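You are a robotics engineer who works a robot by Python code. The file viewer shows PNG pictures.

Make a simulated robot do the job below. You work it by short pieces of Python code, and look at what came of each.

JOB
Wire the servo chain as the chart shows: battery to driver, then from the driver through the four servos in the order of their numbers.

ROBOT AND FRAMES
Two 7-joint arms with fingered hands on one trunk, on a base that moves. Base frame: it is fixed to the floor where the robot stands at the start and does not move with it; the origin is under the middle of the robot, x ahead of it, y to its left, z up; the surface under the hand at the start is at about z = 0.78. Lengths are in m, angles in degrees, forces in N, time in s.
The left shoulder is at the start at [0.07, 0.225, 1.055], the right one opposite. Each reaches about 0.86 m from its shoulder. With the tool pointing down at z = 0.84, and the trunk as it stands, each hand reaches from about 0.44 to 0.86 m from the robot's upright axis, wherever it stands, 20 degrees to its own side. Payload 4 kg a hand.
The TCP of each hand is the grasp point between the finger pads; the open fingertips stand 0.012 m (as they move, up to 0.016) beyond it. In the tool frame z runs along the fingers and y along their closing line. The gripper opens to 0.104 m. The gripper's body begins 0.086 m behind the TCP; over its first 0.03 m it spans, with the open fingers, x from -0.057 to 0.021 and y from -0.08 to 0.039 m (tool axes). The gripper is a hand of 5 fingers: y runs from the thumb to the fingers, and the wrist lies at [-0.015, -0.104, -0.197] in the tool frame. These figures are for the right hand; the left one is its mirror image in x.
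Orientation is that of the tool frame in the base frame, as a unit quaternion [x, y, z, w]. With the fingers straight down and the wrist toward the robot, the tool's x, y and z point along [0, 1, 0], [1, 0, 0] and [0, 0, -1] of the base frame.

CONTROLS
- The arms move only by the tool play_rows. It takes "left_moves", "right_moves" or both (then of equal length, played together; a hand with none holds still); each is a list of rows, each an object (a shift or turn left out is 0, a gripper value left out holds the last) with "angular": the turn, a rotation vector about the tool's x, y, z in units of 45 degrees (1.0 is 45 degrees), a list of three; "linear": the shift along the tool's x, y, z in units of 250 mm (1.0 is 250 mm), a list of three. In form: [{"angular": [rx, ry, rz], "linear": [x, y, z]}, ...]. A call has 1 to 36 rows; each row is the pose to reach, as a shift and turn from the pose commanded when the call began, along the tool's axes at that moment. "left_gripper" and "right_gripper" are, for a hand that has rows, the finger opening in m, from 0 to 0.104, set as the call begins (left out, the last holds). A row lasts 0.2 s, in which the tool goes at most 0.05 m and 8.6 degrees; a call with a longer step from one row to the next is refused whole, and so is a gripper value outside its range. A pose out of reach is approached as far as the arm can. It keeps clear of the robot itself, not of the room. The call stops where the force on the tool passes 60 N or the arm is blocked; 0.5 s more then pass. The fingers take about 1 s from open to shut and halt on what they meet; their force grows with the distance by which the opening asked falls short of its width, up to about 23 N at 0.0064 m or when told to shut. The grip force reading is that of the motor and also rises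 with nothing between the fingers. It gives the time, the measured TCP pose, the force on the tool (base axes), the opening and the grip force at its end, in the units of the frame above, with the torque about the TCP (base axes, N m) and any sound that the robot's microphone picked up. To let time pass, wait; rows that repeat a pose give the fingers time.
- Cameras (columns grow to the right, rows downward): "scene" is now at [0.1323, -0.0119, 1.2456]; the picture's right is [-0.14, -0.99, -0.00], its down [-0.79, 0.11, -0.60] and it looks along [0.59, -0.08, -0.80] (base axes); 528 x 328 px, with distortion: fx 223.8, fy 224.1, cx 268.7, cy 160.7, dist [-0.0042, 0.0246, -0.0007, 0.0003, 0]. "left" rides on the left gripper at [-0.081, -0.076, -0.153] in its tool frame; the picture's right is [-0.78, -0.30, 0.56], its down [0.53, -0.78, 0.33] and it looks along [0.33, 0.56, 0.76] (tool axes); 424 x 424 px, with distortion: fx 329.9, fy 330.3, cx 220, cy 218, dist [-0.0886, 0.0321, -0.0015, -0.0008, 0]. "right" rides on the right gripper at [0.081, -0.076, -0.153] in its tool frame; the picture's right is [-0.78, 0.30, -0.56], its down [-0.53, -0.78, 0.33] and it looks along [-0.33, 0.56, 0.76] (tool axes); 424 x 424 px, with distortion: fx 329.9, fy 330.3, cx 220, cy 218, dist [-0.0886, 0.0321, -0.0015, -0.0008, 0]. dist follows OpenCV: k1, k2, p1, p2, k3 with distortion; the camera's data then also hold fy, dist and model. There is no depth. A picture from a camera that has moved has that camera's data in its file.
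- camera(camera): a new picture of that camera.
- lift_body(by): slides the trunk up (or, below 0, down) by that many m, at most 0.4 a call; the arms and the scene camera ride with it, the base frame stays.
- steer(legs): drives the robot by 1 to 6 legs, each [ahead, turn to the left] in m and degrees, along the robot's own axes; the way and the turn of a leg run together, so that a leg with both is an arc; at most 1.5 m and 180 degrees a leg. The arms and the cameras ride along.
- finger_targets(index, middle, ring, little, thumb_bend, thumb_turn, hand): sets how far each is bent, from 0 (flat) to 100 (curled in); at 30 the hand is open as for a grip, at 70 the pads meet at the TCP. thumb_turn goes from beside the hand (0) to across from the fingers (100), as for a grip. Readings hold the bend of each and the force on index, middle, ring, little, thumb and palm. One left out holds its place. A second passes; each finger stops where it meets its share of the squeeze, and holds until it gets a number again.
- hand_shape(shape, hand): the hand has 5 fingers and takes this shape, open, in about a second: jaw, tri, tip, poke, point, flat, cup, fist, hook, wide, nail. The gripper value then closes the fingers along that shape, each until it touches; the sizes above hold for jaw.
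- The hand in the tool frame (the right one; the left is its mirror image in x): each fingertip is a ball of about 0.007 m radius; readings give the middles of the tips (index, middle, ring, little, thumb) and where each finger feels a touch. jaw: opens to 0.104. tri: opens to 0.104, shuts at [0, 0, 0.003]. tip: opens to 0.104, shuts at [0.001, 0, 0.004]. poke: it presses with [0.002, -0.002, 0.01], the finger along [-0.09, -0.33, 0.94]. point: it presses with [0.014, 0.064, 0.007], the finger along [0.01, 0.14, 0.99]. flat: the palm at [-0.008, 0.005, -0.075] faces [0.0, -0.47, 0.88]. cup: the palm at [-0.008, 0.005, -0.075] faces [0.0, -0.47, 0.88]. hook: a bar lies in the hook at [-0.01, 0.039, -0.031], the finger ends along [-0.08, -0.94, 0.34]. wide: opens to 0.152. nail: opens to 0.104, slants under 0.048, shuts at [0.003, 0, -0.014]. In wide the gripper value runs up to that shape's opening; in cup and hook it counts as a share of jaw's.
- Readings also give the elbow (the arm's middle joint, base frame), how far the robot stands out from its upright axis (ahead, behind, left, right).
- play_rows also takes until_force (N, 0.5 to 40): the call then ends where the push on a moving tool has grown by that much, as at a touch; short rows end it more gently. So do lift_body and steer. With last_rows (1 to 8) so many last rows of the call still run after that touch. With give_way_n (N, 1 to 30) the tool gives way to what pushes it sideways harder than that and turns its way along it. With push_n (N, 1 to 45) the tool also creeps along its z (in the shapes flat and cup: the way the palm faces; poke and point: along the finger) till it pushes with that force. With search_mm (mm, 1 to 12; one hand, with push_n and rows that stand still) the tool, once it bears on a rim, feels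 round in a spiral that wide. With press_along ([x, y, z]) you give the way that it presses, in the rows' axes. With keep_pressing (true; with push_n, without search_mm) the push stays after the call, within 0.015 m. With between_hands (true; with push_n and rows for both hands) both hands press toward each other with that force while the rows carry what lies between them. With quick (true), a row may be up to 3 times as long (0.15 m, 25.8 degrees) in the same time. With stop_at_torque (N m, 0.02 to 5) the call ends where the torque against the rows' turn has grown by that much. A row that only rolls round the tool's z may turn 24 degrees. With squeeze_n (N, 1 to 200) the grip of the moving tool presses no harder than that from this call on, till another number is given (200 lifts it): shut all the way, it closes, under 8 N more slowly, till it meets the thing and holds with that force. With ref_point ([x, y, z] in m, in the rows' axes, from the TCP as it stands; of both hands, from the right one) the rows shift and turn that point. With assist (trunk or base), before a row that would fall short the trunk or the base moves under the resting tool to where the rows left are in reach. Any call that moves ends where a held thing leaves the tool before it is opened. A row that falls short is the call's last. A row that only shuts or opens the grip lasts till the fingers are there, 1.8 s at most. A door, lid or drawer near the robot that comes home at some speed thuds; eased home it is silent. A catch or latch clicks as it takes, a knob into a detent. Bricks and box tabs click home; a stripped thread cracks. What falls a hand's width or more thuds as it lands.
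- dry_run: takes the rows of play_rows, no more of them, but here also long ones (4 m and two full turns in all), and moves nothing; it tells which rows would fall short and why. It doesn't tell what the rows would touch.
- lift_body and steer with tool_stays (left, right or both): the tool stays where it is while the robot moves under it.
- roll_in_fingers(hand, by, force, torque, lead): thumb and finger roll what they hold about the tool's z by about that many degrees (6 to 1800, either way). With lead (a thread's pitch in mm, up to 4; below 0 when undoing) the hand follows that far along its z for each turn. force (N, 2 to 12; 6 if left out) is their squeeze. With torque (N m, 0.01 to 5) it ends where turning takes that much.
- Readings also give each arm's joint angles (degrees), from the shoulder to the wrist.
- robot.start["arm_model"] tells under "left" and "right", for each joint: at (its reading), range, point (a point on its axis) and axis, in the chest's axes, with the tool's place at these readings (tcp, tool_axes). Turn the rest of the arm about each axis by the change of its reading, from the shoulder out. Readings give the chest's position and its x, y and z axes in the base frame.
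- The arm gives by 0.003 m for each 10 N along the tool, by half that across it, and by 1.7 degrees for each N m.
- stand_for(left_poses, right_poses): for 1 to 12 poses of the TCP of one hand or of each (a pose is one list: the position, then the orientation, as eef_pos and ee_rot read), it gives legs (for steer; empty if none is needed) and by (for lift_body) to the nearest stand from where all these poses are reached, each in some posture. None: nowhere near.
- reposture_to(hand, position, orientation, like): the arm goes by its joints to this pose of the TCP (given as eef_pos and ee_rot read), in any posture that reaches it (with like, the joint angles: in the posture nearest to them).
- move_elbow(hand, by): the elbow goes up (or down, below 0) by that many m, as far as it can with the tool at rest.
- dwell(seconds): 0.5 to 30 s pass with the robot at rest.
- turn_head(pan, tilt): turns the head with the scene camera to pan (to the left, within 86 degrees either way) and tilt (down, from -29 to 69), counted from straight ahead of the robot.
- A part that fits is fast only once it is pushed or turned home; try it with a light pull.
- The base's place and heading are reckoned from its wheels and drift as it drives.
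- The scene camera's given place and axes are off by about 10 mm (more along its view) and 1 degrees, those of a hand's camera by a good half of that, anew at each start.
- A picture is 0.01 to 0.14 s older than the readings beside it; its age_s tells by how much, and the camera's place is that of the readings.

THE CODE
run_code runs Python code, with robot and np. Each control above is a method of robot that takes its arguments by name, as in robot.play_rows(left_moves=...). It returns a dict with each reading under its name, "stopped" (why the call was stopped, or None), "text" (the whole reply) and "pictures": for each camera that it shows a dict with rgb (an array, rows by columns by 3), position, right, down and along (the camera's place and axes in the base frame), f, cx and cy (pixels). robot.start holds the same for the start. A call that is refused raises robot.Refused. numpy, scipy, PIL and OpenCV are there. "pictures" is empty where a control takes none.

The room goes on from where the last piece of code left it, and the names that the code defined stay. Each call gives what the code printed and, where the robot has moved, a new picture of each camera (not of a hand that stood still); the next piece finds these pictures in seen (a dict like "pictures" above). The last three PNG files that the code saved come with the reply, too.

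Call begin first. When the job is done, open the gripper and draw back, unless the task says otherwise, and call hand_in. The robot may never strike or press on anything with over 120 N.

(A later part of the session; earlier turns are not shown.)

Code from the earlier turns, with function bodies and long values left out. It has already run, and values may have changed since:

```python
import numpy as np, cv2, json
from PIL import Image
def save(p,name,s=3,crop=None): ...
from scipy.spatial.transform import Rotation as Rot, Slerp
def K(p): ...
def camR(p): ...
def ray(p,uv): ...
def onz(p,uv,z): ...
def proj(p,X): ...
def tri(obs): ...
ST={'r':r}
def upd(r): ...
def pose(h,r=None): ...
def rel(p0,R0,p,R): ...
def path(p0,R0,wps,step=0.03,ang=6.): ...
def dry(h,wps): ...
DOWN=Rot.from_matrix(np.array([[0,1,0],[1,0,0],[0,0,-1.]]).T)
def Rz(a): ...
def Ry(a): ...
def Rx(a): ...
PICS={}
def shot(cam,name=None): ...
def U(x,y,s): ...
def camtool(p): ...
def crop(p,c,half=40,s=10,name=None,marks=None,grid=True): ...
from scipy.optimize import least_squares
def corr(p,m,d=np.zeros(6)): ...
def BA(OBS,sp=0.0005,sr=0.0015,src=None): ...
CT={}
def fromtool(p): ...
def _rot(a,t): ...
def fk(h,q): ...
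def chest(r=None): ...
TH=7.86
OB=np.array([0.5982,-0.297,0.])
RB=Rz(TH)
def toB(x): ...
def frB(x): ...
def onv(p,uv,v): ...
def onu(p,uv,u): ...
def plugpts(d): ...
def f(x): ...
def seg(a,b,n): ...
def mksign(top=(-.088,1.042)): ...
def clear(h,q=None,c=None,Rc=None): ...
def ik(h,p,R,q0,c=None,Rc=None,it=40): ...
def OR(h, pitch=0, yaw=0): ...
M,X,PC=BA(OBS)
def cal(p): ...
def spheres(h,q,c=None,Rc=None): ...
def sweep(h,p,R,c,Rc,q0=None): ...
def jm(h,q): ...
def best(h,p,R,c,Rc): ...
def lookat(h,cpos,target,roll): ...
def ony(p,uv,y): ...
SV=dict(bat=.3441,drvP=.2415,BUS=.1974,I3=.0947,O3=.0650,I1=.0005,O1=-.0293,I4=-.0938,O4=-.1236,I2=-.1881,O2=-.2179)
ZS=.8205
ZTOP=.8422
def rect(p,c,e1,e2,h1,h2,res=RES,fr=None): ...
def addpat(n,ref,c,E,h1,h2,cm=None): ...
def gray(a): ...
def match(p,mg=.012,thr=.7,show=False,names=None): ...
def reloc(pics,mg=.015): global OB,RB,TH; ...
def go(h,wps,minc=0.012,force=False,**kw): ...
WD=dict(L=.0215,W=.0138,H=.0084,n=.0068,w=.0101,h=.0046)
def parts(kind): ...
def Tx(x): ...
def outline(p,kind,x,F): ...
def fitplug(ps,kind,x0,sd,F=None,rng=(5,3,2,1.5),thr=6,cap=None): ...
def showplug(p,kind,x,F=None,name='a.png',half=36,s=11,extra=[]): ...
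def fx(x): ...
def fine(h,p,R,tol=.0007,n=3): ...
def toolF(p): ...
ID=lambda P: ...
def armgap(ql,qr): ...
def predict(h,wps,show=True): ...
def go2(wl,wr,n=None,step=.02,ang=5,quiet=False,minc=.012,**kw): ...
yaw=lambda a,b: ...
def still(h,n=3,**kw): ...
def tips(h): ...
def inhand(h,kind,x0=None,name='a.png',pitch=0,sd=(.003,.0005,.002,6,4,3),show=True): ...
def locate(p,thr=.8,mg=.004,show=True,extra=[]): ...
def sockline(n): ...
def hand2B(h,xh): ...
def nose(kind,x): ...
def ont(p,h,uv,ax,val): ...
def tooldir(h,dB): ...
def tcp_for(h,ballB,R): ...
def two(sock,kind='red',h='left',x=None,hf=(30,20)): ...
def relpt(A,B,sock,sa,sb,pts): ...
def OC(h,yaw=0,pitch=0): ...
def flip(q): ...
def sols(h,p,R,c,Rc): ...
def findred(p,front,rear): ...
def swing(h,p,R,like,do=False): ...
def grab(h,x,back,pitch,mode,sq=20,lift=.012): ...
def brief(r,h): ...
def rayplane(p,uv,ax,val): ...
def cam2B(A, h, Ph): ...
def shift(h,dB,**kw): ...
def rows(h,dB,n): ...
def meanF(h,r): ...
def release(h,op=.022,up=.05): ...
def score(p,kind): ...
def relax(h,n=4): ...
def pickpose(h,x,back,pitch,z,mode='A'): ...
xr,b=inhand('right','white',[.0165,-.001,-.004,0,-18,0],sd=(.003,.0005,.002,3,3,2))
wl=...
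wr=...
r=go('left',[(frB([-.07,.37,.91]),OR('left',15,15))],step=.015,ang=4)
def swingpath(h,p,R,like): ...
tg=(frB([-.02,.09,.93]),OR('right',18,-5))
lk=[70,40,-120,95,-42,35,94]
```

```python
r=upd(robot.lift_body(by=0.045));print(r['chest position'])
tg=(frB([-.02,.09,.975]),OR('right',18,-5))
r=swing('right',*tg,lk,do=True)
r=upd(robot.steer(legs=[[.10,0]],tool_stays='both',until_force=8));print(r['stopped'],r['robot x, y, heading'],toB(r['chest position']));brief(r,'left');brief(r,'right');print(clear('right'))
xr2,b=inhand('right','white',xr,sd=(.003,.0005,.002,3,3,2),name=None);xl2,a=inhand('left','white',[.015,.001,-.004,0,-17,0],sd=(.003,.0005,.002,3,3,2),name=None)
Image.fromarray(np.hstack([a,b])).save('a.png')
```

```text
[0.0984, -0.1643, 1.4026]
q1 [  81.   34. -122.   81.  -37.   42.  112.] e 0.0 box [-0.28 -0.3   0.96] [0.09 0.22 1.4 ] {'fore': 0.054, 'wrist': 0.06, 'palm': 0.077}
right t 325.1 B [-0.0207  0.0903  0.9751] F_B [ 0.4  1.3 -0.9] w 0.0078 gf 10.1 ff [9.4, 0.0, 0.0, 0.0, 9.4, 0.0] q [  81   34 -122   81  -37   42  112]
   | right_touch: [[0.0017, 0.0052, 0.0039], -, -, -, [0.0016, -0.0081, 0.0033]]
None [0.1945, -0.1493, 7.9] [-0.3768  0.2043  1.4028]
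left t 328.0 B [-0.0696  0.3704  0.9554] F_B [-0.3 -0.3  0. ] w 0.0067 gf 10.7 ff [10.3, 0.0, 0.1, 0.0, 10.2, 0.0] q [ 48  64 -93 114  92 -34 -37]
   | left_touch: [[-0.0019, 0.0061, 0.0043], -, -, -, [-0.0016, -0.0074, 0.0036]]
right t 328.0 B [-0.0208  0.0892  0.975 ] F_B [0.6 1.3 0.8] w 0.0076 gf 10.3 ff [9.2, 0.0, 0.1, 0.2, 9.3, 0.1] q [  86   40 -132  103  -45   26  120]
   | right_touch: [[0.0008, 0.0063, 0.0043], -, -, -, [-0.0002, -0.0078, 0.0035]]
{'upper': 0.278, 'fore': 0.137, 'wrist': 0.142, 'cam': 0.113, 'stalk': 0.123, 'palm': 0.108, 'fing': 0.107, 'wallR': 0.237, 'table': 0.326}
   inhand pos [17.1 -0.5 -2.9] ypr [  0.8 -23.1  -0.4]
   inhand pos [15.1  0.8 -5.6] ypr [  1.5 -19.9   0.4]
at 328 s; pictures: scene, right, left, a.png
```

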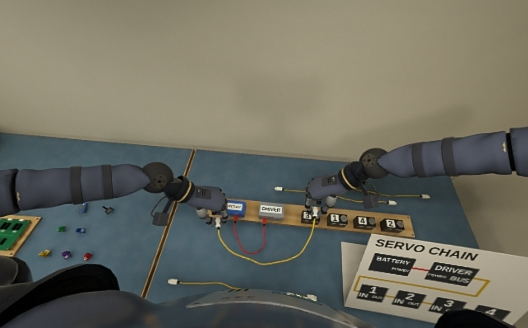

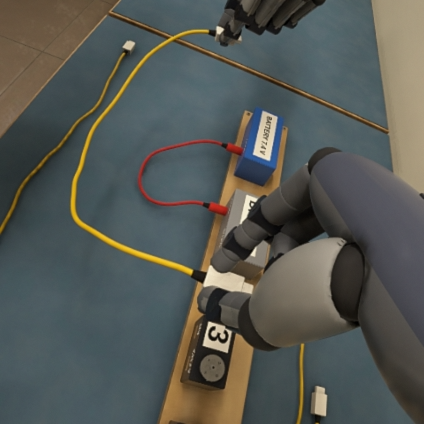

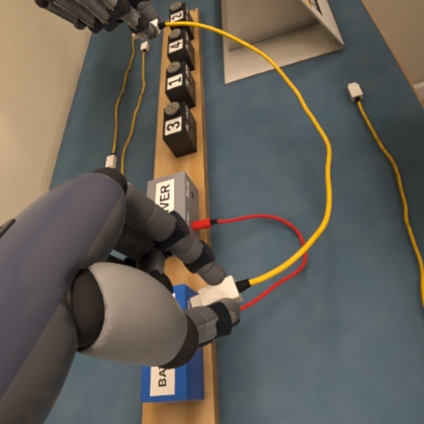

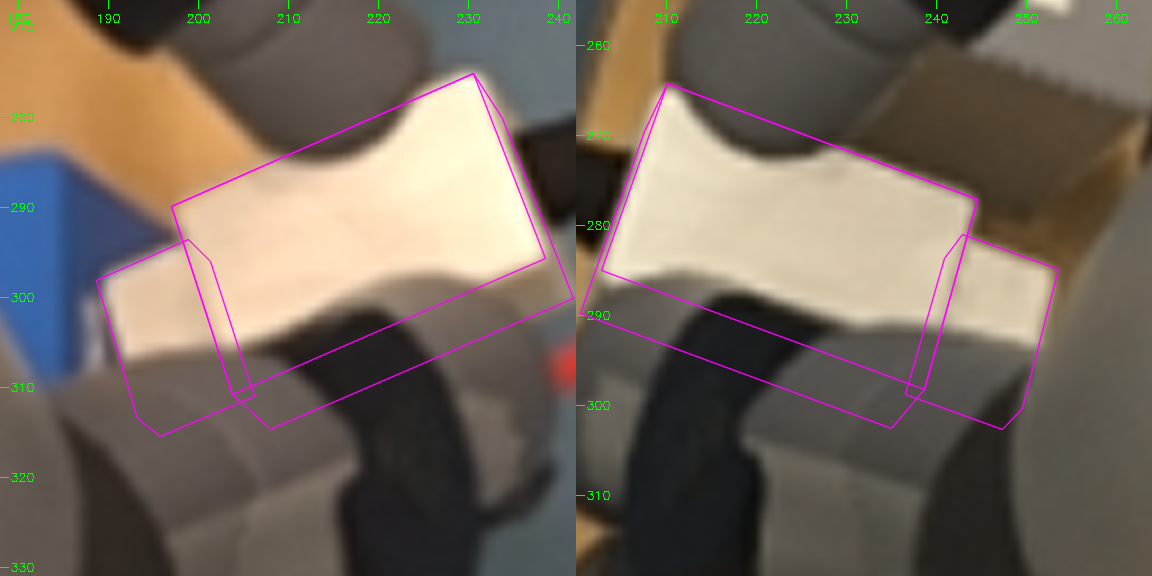

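```python
reloc([shot('left'),shot('right')],mg=.012)
wl=[(frB([-.05,.25,.90]),OR('left',15,0)),(frB([-.036,SV['BUS'],.84]),OR('left',15,0))]
wr=[(frB([-.02,.06,.93]),OR('right',18,0)),(frB([-.025,.045,.87]),OR('right',18,0))]
r=go2(wl,wr,step=.015,ang=4)
A=locate(shot('left'),mg=.007);B=locate(shot('right'),mg=.007)
def hand2Bc(A,h,xh):
    q=toolF(A);Rm=Rot.from_matrix(RB.inv().as_matrix()@camR(A)@camR(q).T);t,Rp=Tx(xh)
    return np.r_[cam2B(A,h,t),(Rm*Rp).as_euler('ZYX',degrees=True)]
def B2hand(A,x):
    q=toolF(A);Rm=Rot.from_matrix(RB.inv().as_matrix()@camR(A)@camR(q).T);t,Rp=Tx(x)
    return np.r_[q['position']+camR(q)@((frB(t)-A['position'])@camR(A)),(Rm.inv()*Rp).as_euler('ZYX',degrees=True)]
def pair(A,B,x,sock,kind='white',hf=(40,25),name='a.png'):
    Image.fromarray(np.hstack([showplug(p,kind,x,name=None,half=f_,s=400//f_,extra=[proj(p,frB(sockline(sock)))]) for p,f_ in((A,hf[0]),(B,hf[1]))])).save(name)
x0=hand2Bc(A,'left',xl2);print(fx(x0));pair(A,B,x0,'BUS')
```

```text
shift [-1.4  1.1 -0.8] -0.37 cost 2.0 n 9
BUS:0.90(-0.9,-0.5) I3:0.85(-2.5,-1.6) I1:0.81(-3.6,-1.9) drvR:0.95(-0.6,0.2) t3:0.97(-0.4,0.1) t1:0.96(-0.8,0.5) 
batL:0.97(0.1,0.2) batR:0.98(0.4,0.1) t3:0.83(0.2,0.2) 
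shift [ 0. -0. -0.] 0.0 cost 2.0 n 9
OB [ 0.5963 -0.2972 -0.0005] TH 7.734232054428301
pred [ 45.  24. -95.  79.  93. -39. -47.] [  67.   40. -124.   84.  -42.   34.   99.] ik 0.0001 maxdist 0.286 {'Rcam': 0.019, 'Rstalk': 0.034}
left t 331.4 B [-0.0367  0.195   0.8408] F_B [ 0.1  1.1 -0.6] w 0.0067 gf 10.3 ff [10.2, 0.1, 0.0, 0.0, 10.3, 0.0] q [ 44  24 -94  78  92 -40 -47]
   | left_touch: [[-0.0025, 0.0062, 0.0046], -, -, -, [-0.0006, -0.0079, 0.0032]]
right t 331.4 B [-0.0244  0.0468  0.8699] F_B [0.  0.2 0.2] w 0.0078 gf 10.5 ff [10.0, 0.1, 0.0, 0.1, 10.0, 0.1] q [  67   39 -124   84  -42   34  100]
   | right_touch: [[0.0014, 0.0059, 0.0037], -, -, -, [0.0, -0.0076, 0.0026]]
O3:0.86(-3.3,-2.4) 
I1:0.94(1.4,-2.7) t1:0.93(-0.2,0.8) 
pos [-24.8 194.9 829.7] ypr [ 1.6 -4.7  0.8]
at 331 s; pictures: scene, right, left, a.png
```

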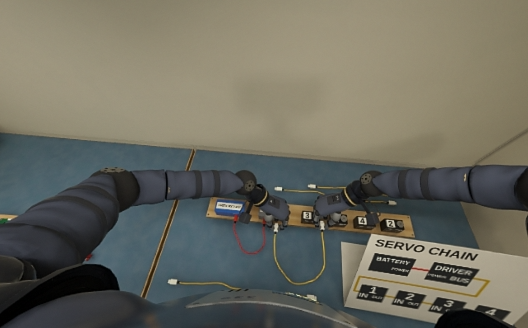

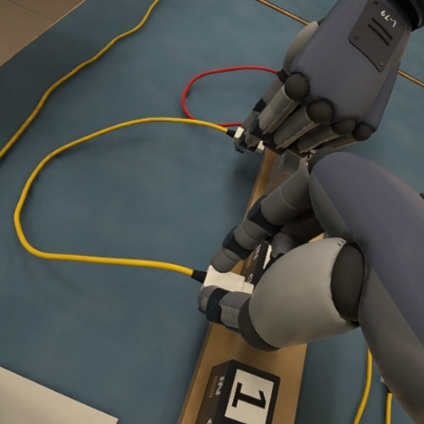

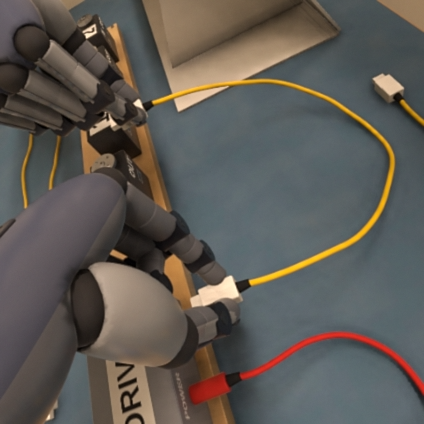

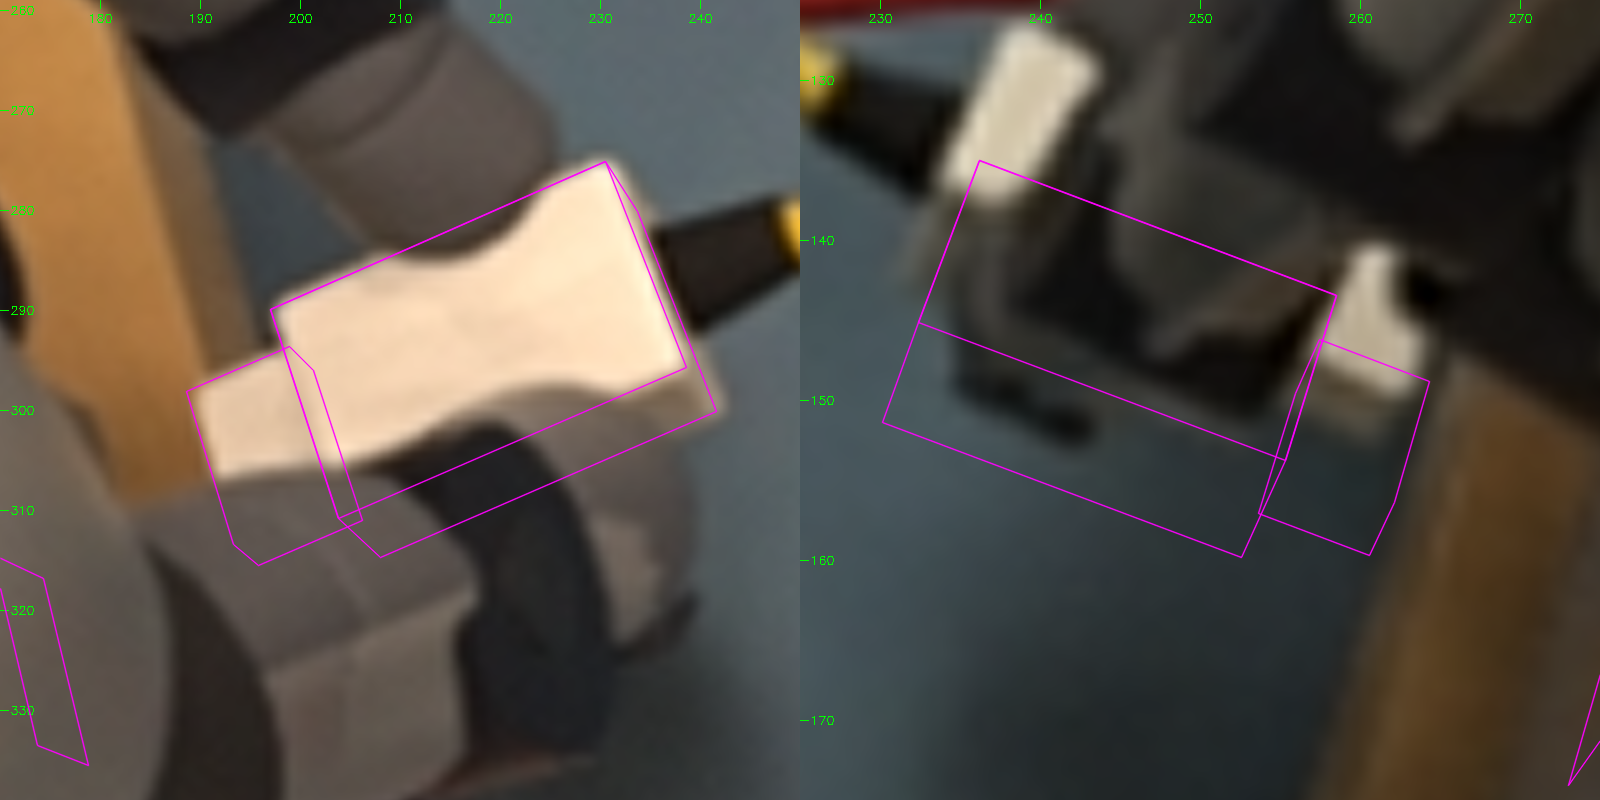

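```python
def observer_cands(h,target,n=1500,dist=(.17,.30),az=(10,28),el=(20,38),seed=0,maxrot=50):
    rs=np.random.RandomState(seed);s=1 if h=='right' else -1;out=[];R0=pose(h)[1];q0=ST['r'][h+'_joint angles']
    c,Rc_=CT[h];o='left' if h=='right' else 'right'
    for i in range(n):
        d=rs.uniform(*dist);a=np.radians(rs.uniform(*az));e=np.radians(rs.uniform(*el))
        dirB=np.array([-np.sin(a)*np.cos(e),-s*np.cos(a)*np.cos(e),np.sin(e)]);cp=frB(np.array(target)+d*dirB)
        px=np.array([rs.uniform(60,330),rs.uniform(50,125)]) if rs.rand()<.6 else np.array([rs.uniform(60,180),rs.uniform(60,240)])
        if h=='left': px[0]=440-px[0]
        vc=np.r_[(px-[220,218])/330,1];vt=Rc_@vc/np.linalg.norm(vc);vw=-RB.apply(dirB)
        v0=R0.apply(vt);ax=np.cross(v0,vw);R=Rot.from_rotvec(ax/np.linalg.norm(ax)*np.arccos(v0@vw))*R0
        R=Rot.from_rotvec(vw*np.radians(rs.uniform(-35,35)))*R
        rot=np.degrees((R0.inv()*R).magnitude())
        if rot>maxrot: continue
        p=cp-R.apply(c);b=toB(p)
        lows=toB(p+R.apply(np.array([[0,0,.012],[-.027,0,.004],[-.045,.02,-.04],[0,-.045,-.02],[0,-.07,-.07],[0,.045,-.03]])*[s,1,1]))
        if any(l[2]<(.862 if -.045<l[0]<.08 else .81) for l in lows): continue
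        q,er=ik(h,p,R,q0,it=30)
        if er>1e-3 or jm(h,q)<5: continue
        cl=clear(h,q);g=armgap(q,ST['r'][o+'_joint angles']) if h=='left' else armgap(ST['r'][o+'_joint angles'],q)
        if min(cl.values())<.02 or g<.03: continue
        out.append((d+rot/1000,d,np.degrees(a),np.degrees(e),px,rot,p,R,min(cl.values()),g))
    out.sort(key=lambda t:t[0])
    for o_ in out[:6]: print(np.round(o_[1:4],2),o_[4].round(),round(o_[5]),toB(o_[6]).round(3),o_[8:])
    return out
C=observer_cands('right',[0,SV['BUS'],ZS],n=3000)
```

```text
[ 0.17 11.99 34.9 ] [77. 54.] 42 [0.115 0.136 0.822] (0.023, 0.042)
[ 0.19 12.42 37.55] [72. 90.] 40 [0.108 0.139 0.834] (0.029, 0.039)
[ 0.19 12.08 34.44] [82. 71.] 44 [0.111 0.133 0.838] (0.022, 0.04)
[ 0.21 17.84 36.63] [77. 64.] 44 [0.1   0.105 0.846] (0.033, 0.052)
[ 0.22 12.61 33.17] [93. 95.] 41 [0.097 0.117 0.845] (0.02, 0.05)
[ 0.22 14.13 31.29] [144.  80.] 41 [0.09  0.113 0.835] (0.03, 0.039)
at 331 s; pictures: none, as the robot has not moved
```

```python
def anchor(pics,mg=.008,thr=.85,show=True):
    # offset between this arm's readings, in this posture, and the board
    ms=[(cal(p),match(cal(p),mg=mg,thr=thr,show=show)) for p in pics]
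    def f(x):
        res=[x[:3]/.004,x[3:6]/.004]
        for i,(p,m) in enumerate(ms):
            d=x[6+6*i:12+6*i]
            if m: res.append((proj(corr(p,np.zeros(6),x[:6]+d),frB([a[1] for a in m]))-np.array([a[2] for a in m])).ravel()/.5)
            res+=[d[:3]/.0005,d[3:]/.0012]
        return np.concatenate(res)
    s=least_squares(f,np.zeros(6+6*len(ms)),x_scale=1e-3,loss='soft_l1');sd=np.sqrt(np.diag(np.linalg.inv(s.jac.T@s.jac)))
    print('anchor mm',(RB.inv().apply(s.x[:3])*1000).round(1),'deg',np.degrees(s.x[3:6]).round(2),'sd',(sd[:3]*1000).round(1),'cost',round(s.cost,1),'n',sum(len(m) for _,m in ms))
    return s.x[:6]
r=go('right',[(frB([-.02,-.0,.90]),OR('right',18,0))],quiet=True)
L=[]
for b,pi in (([-.05,.20,.85],15),([-.06,.15,.85],15),([-.06,.14,.86],0),([-.04,.14,.86],15)):
    r=go('left',[(frB(b),OR('left',pi,0))],step=.015,quiet=True);L.append(shot('left'))
dA=anchor(L)
save(L[1],'a.png',2)
```

```text
I1:0.88(-2.7,-0.3) t1:0.96(-2.6,1.4) 

O1:0.90(-1.8,-2.3) I2:0.86(-6.0,-3.2) 
I1:0.90(-4.0,-2.6) 
anchor mm [-0.7  0.4  1.1] deg [-0.03  0.1  -0.05] sd [1.7 1.9 2.2] cost 4.4 n 5
at 337 s; pictures: scene, right, left, a.png
```

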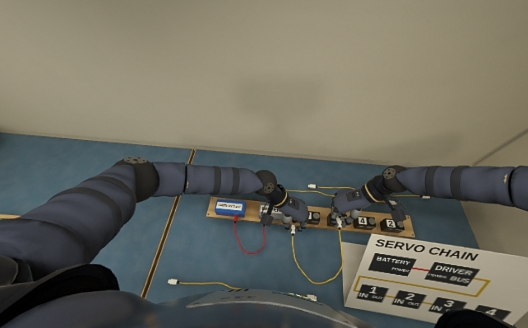

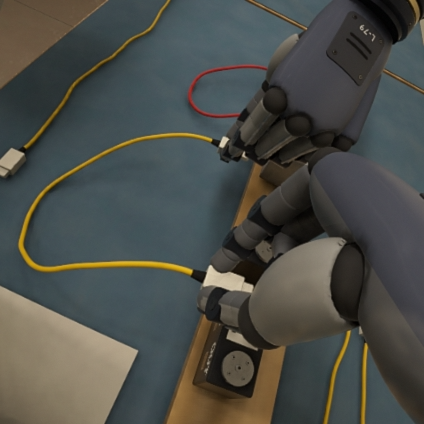

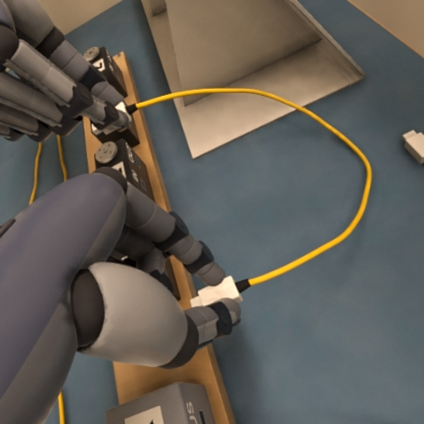

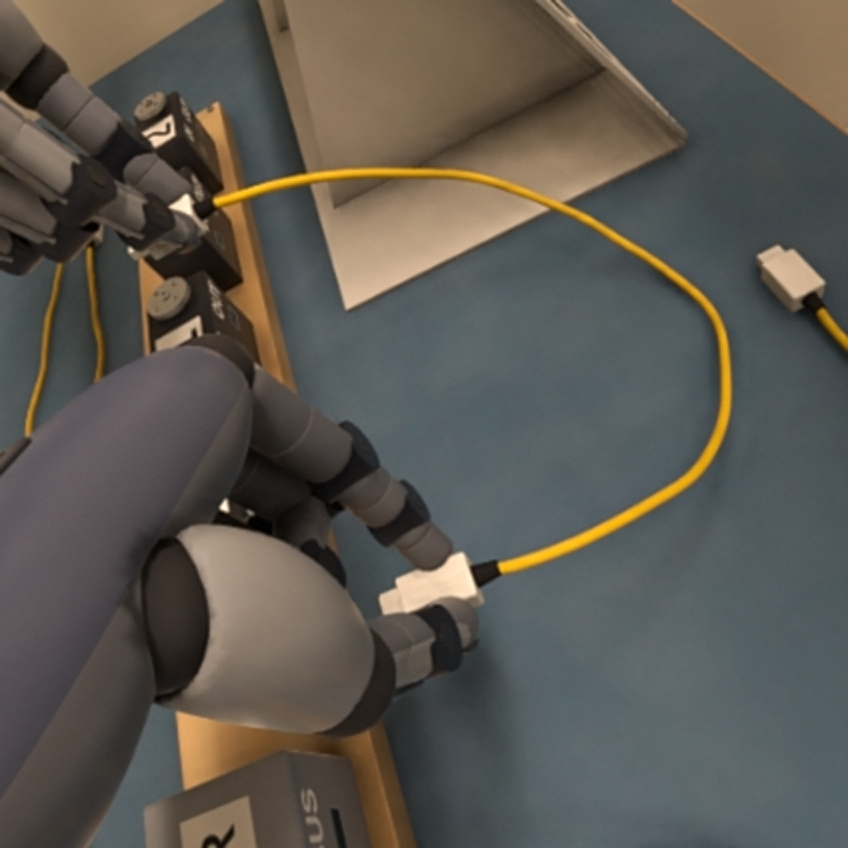

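```python
r=go('left',[(frB([-.05,.22,.87]),OR('left',5,10))],step=.015,quiet=True)
w=[(frB([-.02,.0,.875]),OR('right',18,0)),(frB([-.031,.0,.86]),OR('right',18,0)),(frB([-.031,.0,.832]),OR('right',18,0))]
predict('right',w)
r=go('right',w,step=.008,minc=.01,until_force=3)
def observer_cands(h,target,n=1500,dist=(.17,.30),az=(10,28),el=(20,38),seed=0,maxrot=60,umax=-.02):
    rs=np.random.RandomState(seed);s=1 if h=='right' else -1;out=[];R0=pose(h)[1];q0=ST['r'][h+'_joint angles']
    c,Rc_=CT[h];o='left' if h=='right' else 'right'
    for i in range(n):
        d=rs.uniform(*dist);a=np.radians(rs.uniform(*az));e=np.radians(rs.uniform(*el))
        dirB=np.array([-np.sin(a)*np.cos(e),-s*np.cos(a)*np.cos(e),np.sin(e)]);cp=frB(np.array(target)+d*dirB)
        px=np.array([rs.uniform(60,330),rs.uniform(50,125)]) if rs.rand()<.6 else np.array([rs.uniform(60,180),rs.uniform(60,240)])
        if h=='left': px[0]=440-px[0];px[1]+=20
        vc=np.r_[(px-[220,218])/330,1];vt=Rc_@vc/np.linalg.norm(vc);vw=-RB.apply(dirB)
        v0=R0.apply(vt);ax=np.cross(v0,vw);R=Rot.from_rotvec(ax/np.linalg.norm(ax)*np.arccos(v0@vw))*R0
        R=Rot.from_rotvec(vw*np.radians(rs.uniform(-35,35)))*R
        rot=np.degrees((R0.inv()*R).magnitude())
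        p=cp-R.apply(c);b=toB(p)
        if rot>maxrot or b[0]>umax: continue
        lows=toB(p+R.apply(np.array([[0,0,.012],[-.027,0,.004],[-.045,.02,-.04],[0,-.045,-.02],[0,-.07,-.07],[0,.045,-.03]])*[s,1,1]))
        if any(l[2]<(.858 if -.045<l[0]<.08 else .81) for l in lows): continue
        q,er=ik(h,p,R,q0,it=30)
        if er>1e-3 or jm(h,q)<5: continue
        cl=clear(h,q);g=armgap(q,ST['r'][o+'_joint angles']) if h=='left' else armgap(ST['r'][o+'_joint angles'],q)
        if min(cl.values())<.02 or g<.03: continue
        out.append((d+rot/2000,d,np.degrees(a),np.degrees(e),px,rot,p,R,min(cl.values()),g))
    out.sort(key=lambda t:t[0])
    for o_ in out[:6]: print(np.round(o_[1:4],2),o_[4].round(),round(o_[5]),toB(o_[6]).round(3),o_[8:])
    return out
C=observer_cands('left',[0,SV['I1'],ZS],n=4000,az=(15,24),el=(20,34),umax=.0)
```

```text
right pred q [  60.   42. -120.   76.  -39.   38.   88.] err 0.0 jm 23.3 {'fore': 0.064, 'cam': 0.007, 'stalk': 0.026}
Traceback (most recent call last):
  File "code77", line 5, in <module>
    r=go('right',w,step=.008,minc=.01,until_force=3)
  File "code23", line 11, in go
    if bad or (em>.002 and not force): raise RuntimeError(f'clearance {bad} ik {em}')
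                                       ^^^^^^^^^^^^^^^^^^^^^^^^^^^^^^^^^^^^^^^^^^^^^^
RuntimeError: clearance {'cam': 0.007} ik 4.788438327658275e-06
at 338 s; pictures: scene, left
```

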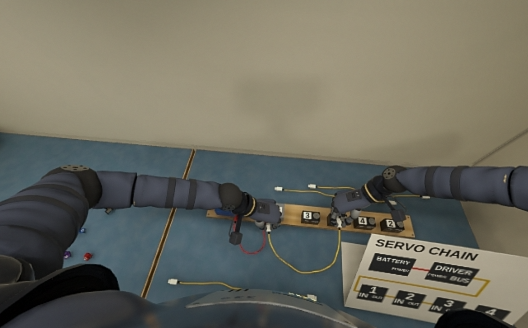

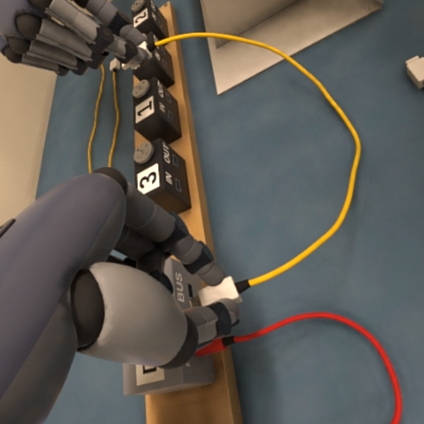

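```python
w=[(frB([-.02,.0,.88]),OR('right',23,0)),(frB([-.030,.0,.858]),OR('right',24,0)),(frB([-.031,.0,.845]),OR('right',22,0)),(frB([-.031,.0,.832]),OR('right',19,0))]
predict('right',w)
r=go('right',w,step=.006,ang=2,minc=.01,until_force=3)
def observer_cands(h,target,n=1500,dist=(.17,.30),az=(10,28),el=(20,38),seed=0,maxrot=60,umax=-.02):
    rs=np.random.RandomState(seed);s=1 if h=='right' else -1;out=[];R0=pose(h)[1];q0=ST['r'][h+'_joint angles']
    c,Rc_=CT[h];o='left' if h=='right' else 'right'
    for i in range(n):
        d=rs.uniform(*dist);a=np.radians(rs.uniform(*az));e=np.radians(rs.uniform(*el))
        dirB=np.array([-np.sin(a)*np.cos(e),-s*np.cos(a)*np.cos(e),np.sin(e)]);cp=frB(np.array(target)+d*dirB)
        px=np.array([rs.uniform(60,330),rs.uniform(50,125)]) if rs.rand()<.6 else np.array([rs.uniform(60,180),rs.uniform(60,240)])
        if h=='left': px[0]=440-px[0];px[1]+=20
        vc=np.r_[(px-[220,218])/330,1];vt=Rc_@vc/np.linalg.norm(vc);vw=-RB.apply(dirB)
        v0=R0.apply(vt);ax=np.cross(v0,vw);R=Rot.from_rotvec(ax/np.linalg.norm(ax)*np.arccos(v0@vw))*R0
        R=Rot.from_rotvec(vw*np.radians(rs.uniform(-35,35)))*R
        rot=np.degrees((R0.inv()*R).magnitude())
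        p=cp-R.apply(c);b=toB(p)
        if rot>maxrot or b[0]>umax: continue
        lows=toB(p+R.apply(np.array([[0,0,.012],[-.027,0,.004],[-.045,.02,-.04],[0,-.045,-.02],[0,-.07,-.07],[0,.045,-.03]])*[s,1,1]))
        if any(l[2]<(.858 if -.045<l[0]<.08 else .81) for l in lows): continue
        q,er=ik(h,p,R,q0,it=30)
        if er>1e-3 or jm(h,q)<5: continue
        cl=clear(h,q);g=armgap(q,ST['r'][o+'_joint angles']) if h=='left' else armgap(ST['r'][o+'_joint angles'],q)
        if min(cl.values())<.02 or g<.03: continue
        out.append((d+rot/2000,d,np.degrees(a),np.degrees(e),px,rot,p,R,min(cl.values()),g))
    out.sort(key=lambda t:t[0])
    for o_ in out[:6]: print(np.round(o_[1:4],2),o_[4].round(),round(o_[5]),toB(o_[6]).round(3),o_[8:])
    return out
C=observer_cands('left',[0,SV['I1'],ZS],n=4000,az=(15,24),el=(20,34),umax=.0)
```

```text
right pred q [  60.   41. -121.   75.  -38.   40.   88.] err 0.0 jm 23.6 {'fore': 0.066, 'cam': 0.014, 'stalk': 0.036}
right t 341.7 B [-0.0296  0.0004  0.8325] F_B [ 0.8 -0.   0. ] w 0.0068 gf 10.3 ff [9.7, 0.0, 0.0, 0.0, 9.6, 0.0] q [  60   41 -120   75  -38   40   89]
   | right_touch: [[0.0013, 0.0061, 0.004], -, -, -, [0.0002, -0.0073, 0.004]]
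   err [1.3723 0.5656 0.5079] 0.26
   clear {'cam': 0.016, 'stalk': 0.038}
[ 0.29 22.87 24.66] [279. 256.] 40 [-0.003  0.095  0.876] (0.136, 0.034)
[ 0.3  20.17 30.53] [260. 238.] 31 [-0.003  0.102  0.869] (0.15, 0.036)
[ 0.3  21.85 30.49] [265. 245.] 31 [-0.004  0.1    0.875] (0.156, 0.035)
at 342 s; pictures: scene, right
```

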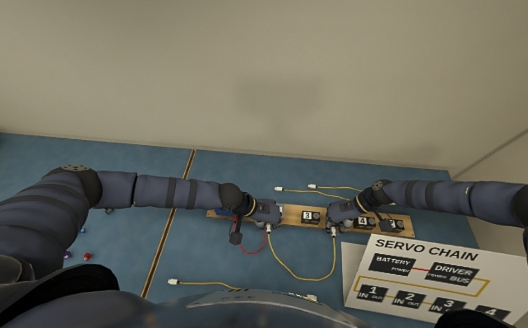

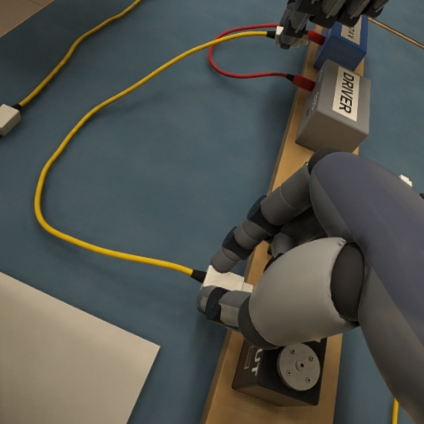

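```python
o_=C[1]
r=go('left',[(o_[6]+[0,0,.02]+RB.apply([0,.03,0]),o_[7]),(o_[6],o_[7])],step=.015,ang=4)
B=locate(shot('left'),mg=.008);A=locate(shot('right'),mg=.008)
x0=hand2Bc(A,'right',xr2);print(fx(x0));pair(A,B,x0,'I1',hf=(40,25))
```

```text
left t 344.4 B [-0.0026  0.1036  0.8706] F_B [0.2 0.2 0.5] w 0.0054 gf 10.5 ff [10.8, 0.0, 0.0, 0.1, 10.9, 0.0] q [ 25  19 -71  72 120 -30 -92]
   | left_touch: [[-0.001, 0.0066, 0.0037], -, -, -, [-0.0006, -0.0081, 0.0042]]
   err [-0.1166  1.4843  1.2424] 0.25
I3:0.97(-1.9,0.0) 

pos [-16.3   3.  824.3] ypr [ 0.9 -4.   0.2]
at 344 s; pictures: scene, left, a.png
```

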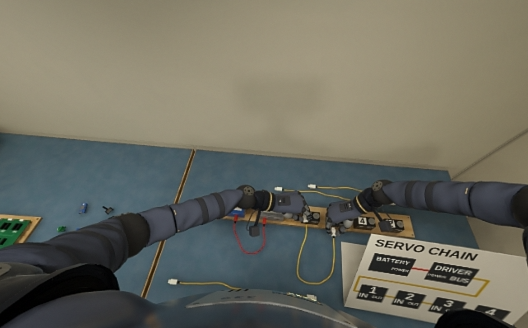

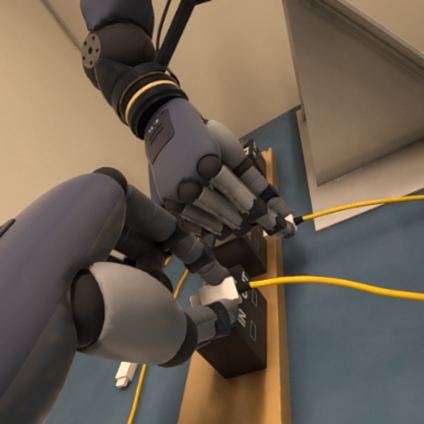

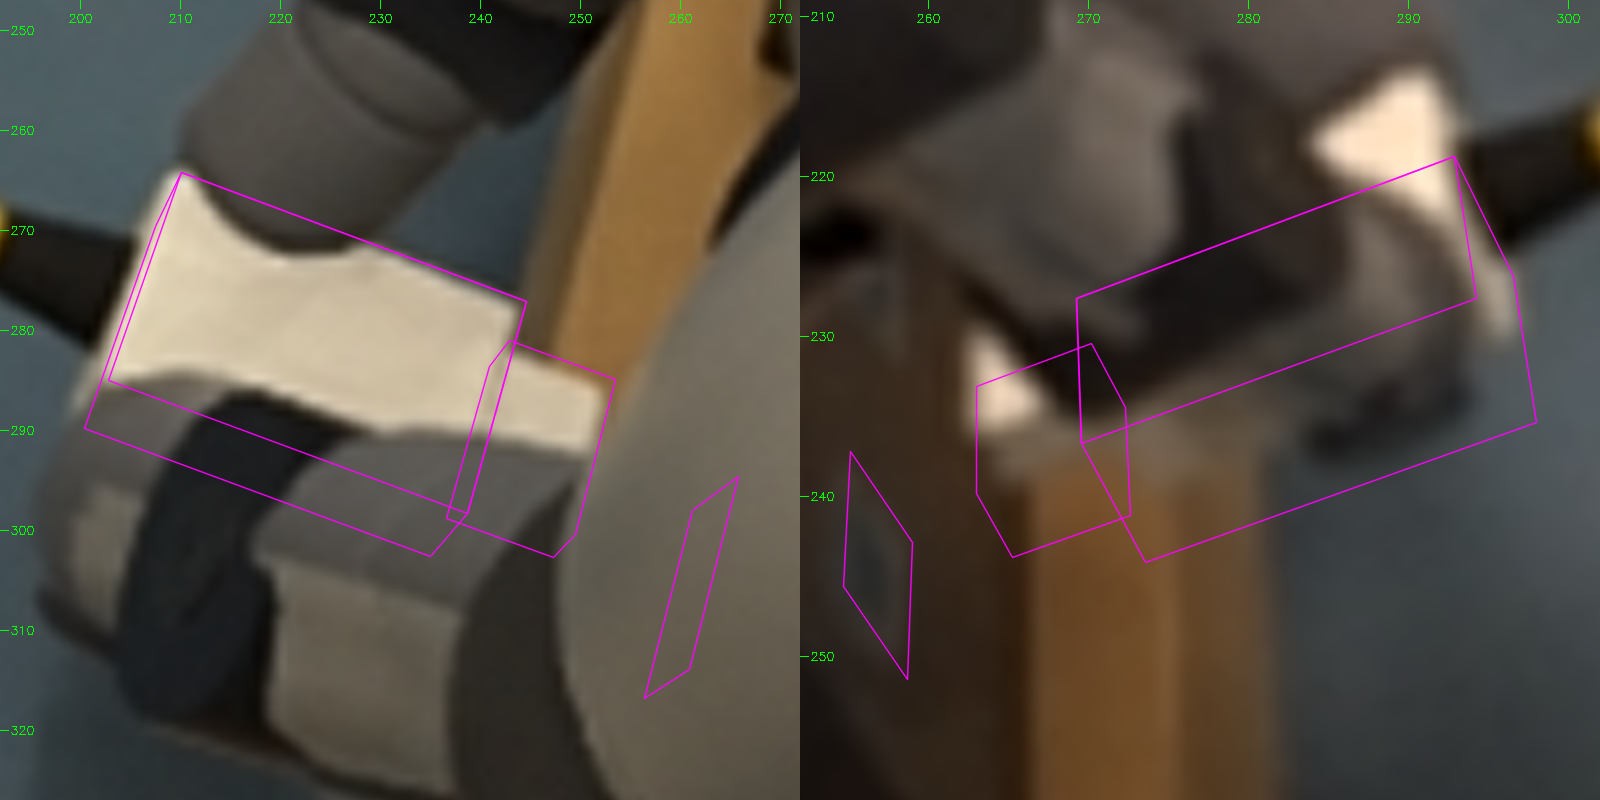

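```python
def inB(p,OB_,TH_):
    R=Rz(TH_).inv();q=dict(p);q.update(position=R.apply(p['position']-np.array(OB_)),right=R.apply(p['right']),down=R.apply(p['down']),along=R.apply(p['along']));return q
O0=([.5982,-.297,0],7.86);O1_=([.5978,-.2983,.0003],8.106)
l4b=inB(PC['l4'],*O0);l5b=inB(PC['l5'],*O0);l11b=inB(cal(PICS['l11']),*O1_);r2b=inB(cal(PICS['r2']),*O0);r1b=inB(cal(PICS['r1']),*O0)
print('horn1',tri([(l4b,U(584,106,2.5)),(l11b,U(447,440,2.5)),(l5b,U(269,369,2.5)),(r2b,U(198,511,2.5))]))
for n,pp,uv in (('h3',l4b,(574,398)),('h1',l4b,(584,106)),('h1',l11b,(447,440)),('h4',l11b,(447,236)),('h2',l11b,(447,73)),('h1',r2b,(198,511)),('h4',r2b,(360,582)),('h2',r2b,(506,644))): print(n,onz(pp,U(*uv,2.5),.8462))
print('rim',onz(l4b,U(578,361,2.5),.8462),onz(l4b,U(572,435,2.5),.8462))
for uv in ((559,556),(617,557),(628,348)): print('top',onz(l4b,U(*uv,2.5),ZTOP))
for uv in ((748,600),(781,600),(596,600)): print('board',onz(l4b,U(*uv,2.5),.7985))
Ab=inB(cal(shot('right')),OB,TH)
print('horn now',onz(Ab,(299,365),.8462))
crop(Ab,(280,365),55,8,'a.png');
```

```text
horn1 (array([ 0.019 , -0.0331,  0.8478]), [array([ 0.5, -0.6]), array([ 0.5, -1.3]), array([ 0.3, -0.8]), array([-0.9, -1.8])])
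h3 [0.0214 0.0622 0.8462]
h1 [ 0.022  -0.0348  0.8462]
h1 [ 0.0215 -0.0335  0.8462]
h4 [ 0.0213 -0.1285  0.8462]
h2 [ 0.0215 -0.2265  0.8462]
h1 [ 0.0174 -0.0351  0.8462]
h4 [ 0.0174 -0.1289  0.8462]
h2 [ 0.0181 -0.2252  0.8462]
rim [0.02   0.0508 0.8462] [0.0217 0.0737 0.8462]
top [0.0321 0.1105 0.8422]
top [0.0024 0.1115 0.8422]
top [0.0005 0.0504 0.8422]
board [-0.0079  0.1222  0.7985]
board [-0.0209  0.1219  0.7985]
board [0.0699 0.1236 0.7985]
horn now [ 0.0184 -0.0318  0.8462]
at 344 s; pictures: a.png
```

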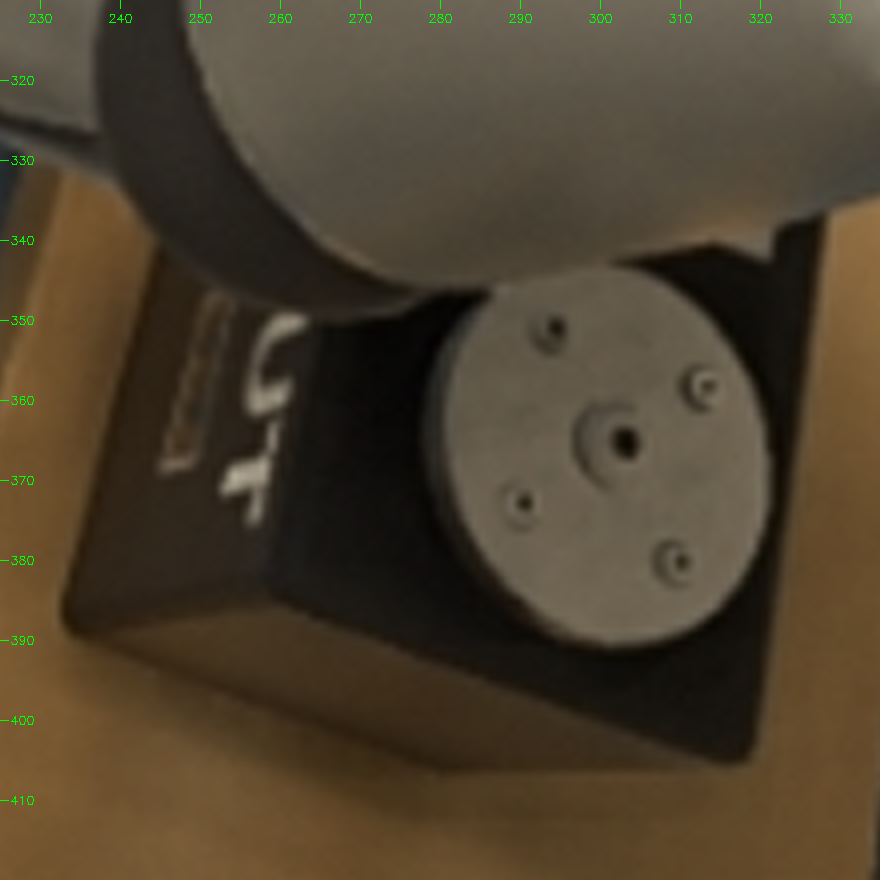

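```python
HORN=lambda k:np.array([.0195,SV['O'+k]-.0032,.8475])
def PP(): d=WD;return {k:np.array(v) for k,v in plugpts([d['L'],d['W'],d['H'],d['n'],d['w'],d['h']]).items()}
def fit2(views,x0,sd=(.004,.004,.004,4,6,3)):
    P=PP()
    def f(x):
        t,R=Tx(x);return np.r_[np.concatenate([(proj(p,frB(R.apply([P[k] for k in o])+t))-np.array(list(o.values()))).ravel()/s for p,o,s in views]),(x-x0)/np.array(sd)]
    s=least_squares(f,x0,x_scale=[1e-3]*3+[1]*3,loss='soft_l1');print('  res',np.round(s.fun[:-6],1));return s.x
def ownpts(A,xh,keys):
    q=toolF(A);t,R=Tx(xh);P=PP();return {k:proj(q,R.apply(P[k])+t)[0] for k in keys}
A=locate(shot('right'),mg=.008,extra=[('O1',np.array([0,SV['O1'],ZS]),np.array([249.7,357.7])),('h',HORN('1'),np.array([301,366.5]))])
print('A shift',RB.inv().apply(A['position']-cal(shot('right'))['position'])*1000)
xr3,_=inhand('right','white',xr2,sd=(.003,.0005,.002,3,3,2),show=False)
x0=hand2Bc(A,'right',xr3);print(fx(x0))
x=fit2([(A,ownpts(A,xr3,['FL','RL','RR','nL','bRR']),.5),(B,dict(nL=(262.6,235.8),bnL=(264.7,239.3),RR=(290.8,213.3),bRL=(296.8,230.5)),.6)],x0)
print(fx(x),nose('white',x)*1000,'hand',fx(B2hand(A,x)));pair(A,B,x,'I1')
```

```text
A shift [-0.3017 -0.1822  1.049 ]
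   inhand pos [16.8 -0.8 -3.6] ypr [ -0.9 -22.   -0.3]
pos [-17.2   2.6 824.8] ypr [-0.7 -2.9 -0.3]
  res [ 0.9 -0.  -0.  -0.5  0.3  0.1  1.   0.2 -0.6  0.5 -0.1 -0.3  0.5  0.4  1.9  0.2  0.8 -0.6]
pos [-17.7   1.3 827.7] ypr [-0.2 -1.5 -1.4] [-10.8646   1.3122 827.8619] hand pos [15.5 -2.1 -1. ] ypr [ -0.4 -20.7  -1.5]
at 344 s; pictures: a.png
```

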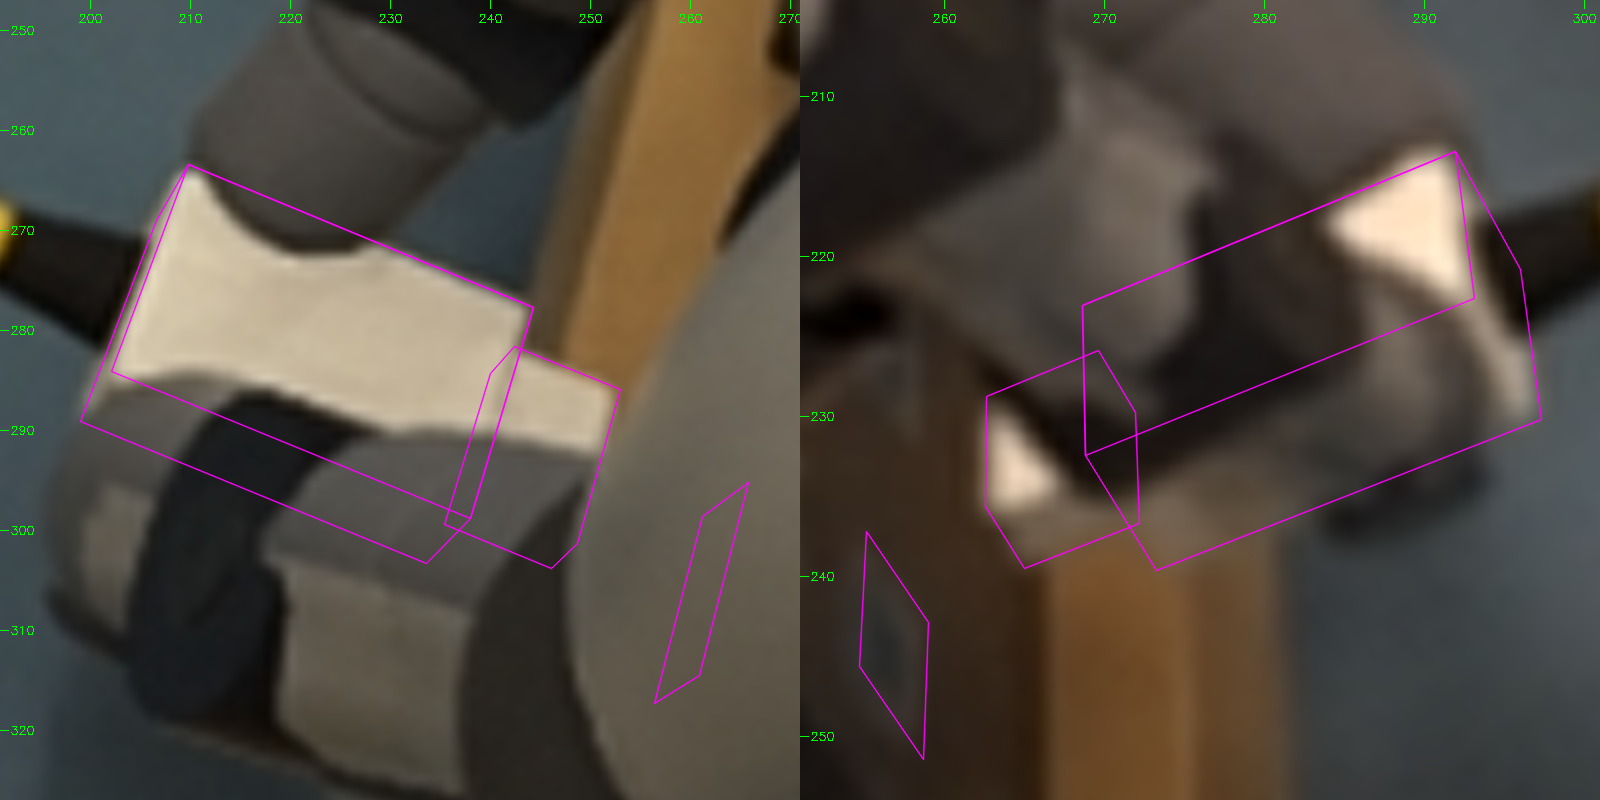

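```python
xh=B2hand(A,x)
d=np.array([-.003,SV['I1'],ZS])-nose('white',x)
r=upd(robot.play_rows(**rows('right',d,8),until_force=2.5));brief(r,'right')
def look(h,sock,xh,hf=(30,20)):
    o='left' if h=='right' else 'right'
    B=locate(shot(o),mg=.008);A=cal(shot(h));x=hand2Bc(A,h,xh)
    Image.fromarray(np.hstack([crop(A,(265,335),60,7),crop(B,proj(B,frB([-.012,SV[sock],ZS]))[0],28,15,marks=[proj(B,frB(sockline(sock)))])])).save('a.png');return A,B
A,B=look('right','I1',xh)
```

```text
right t 346.3 B [-0.021  -0.0001  0.8254] F_B [ 0.2 -0.   0.1] w 0.0074 gf 10.5 ff [10.0, 0.0, 0.0, 0.0, 10.0, 0.0] q [  58   40 -119   71  -37   42   87]
   | right_touch: [[0.0, 0.0065, 0.0047], -, -, -, [-0.0004, -0.0081, 0.0041]]
I3:0.97(-2.0,-0.1)
at 346 s; pictures: scene, right, a.png
```

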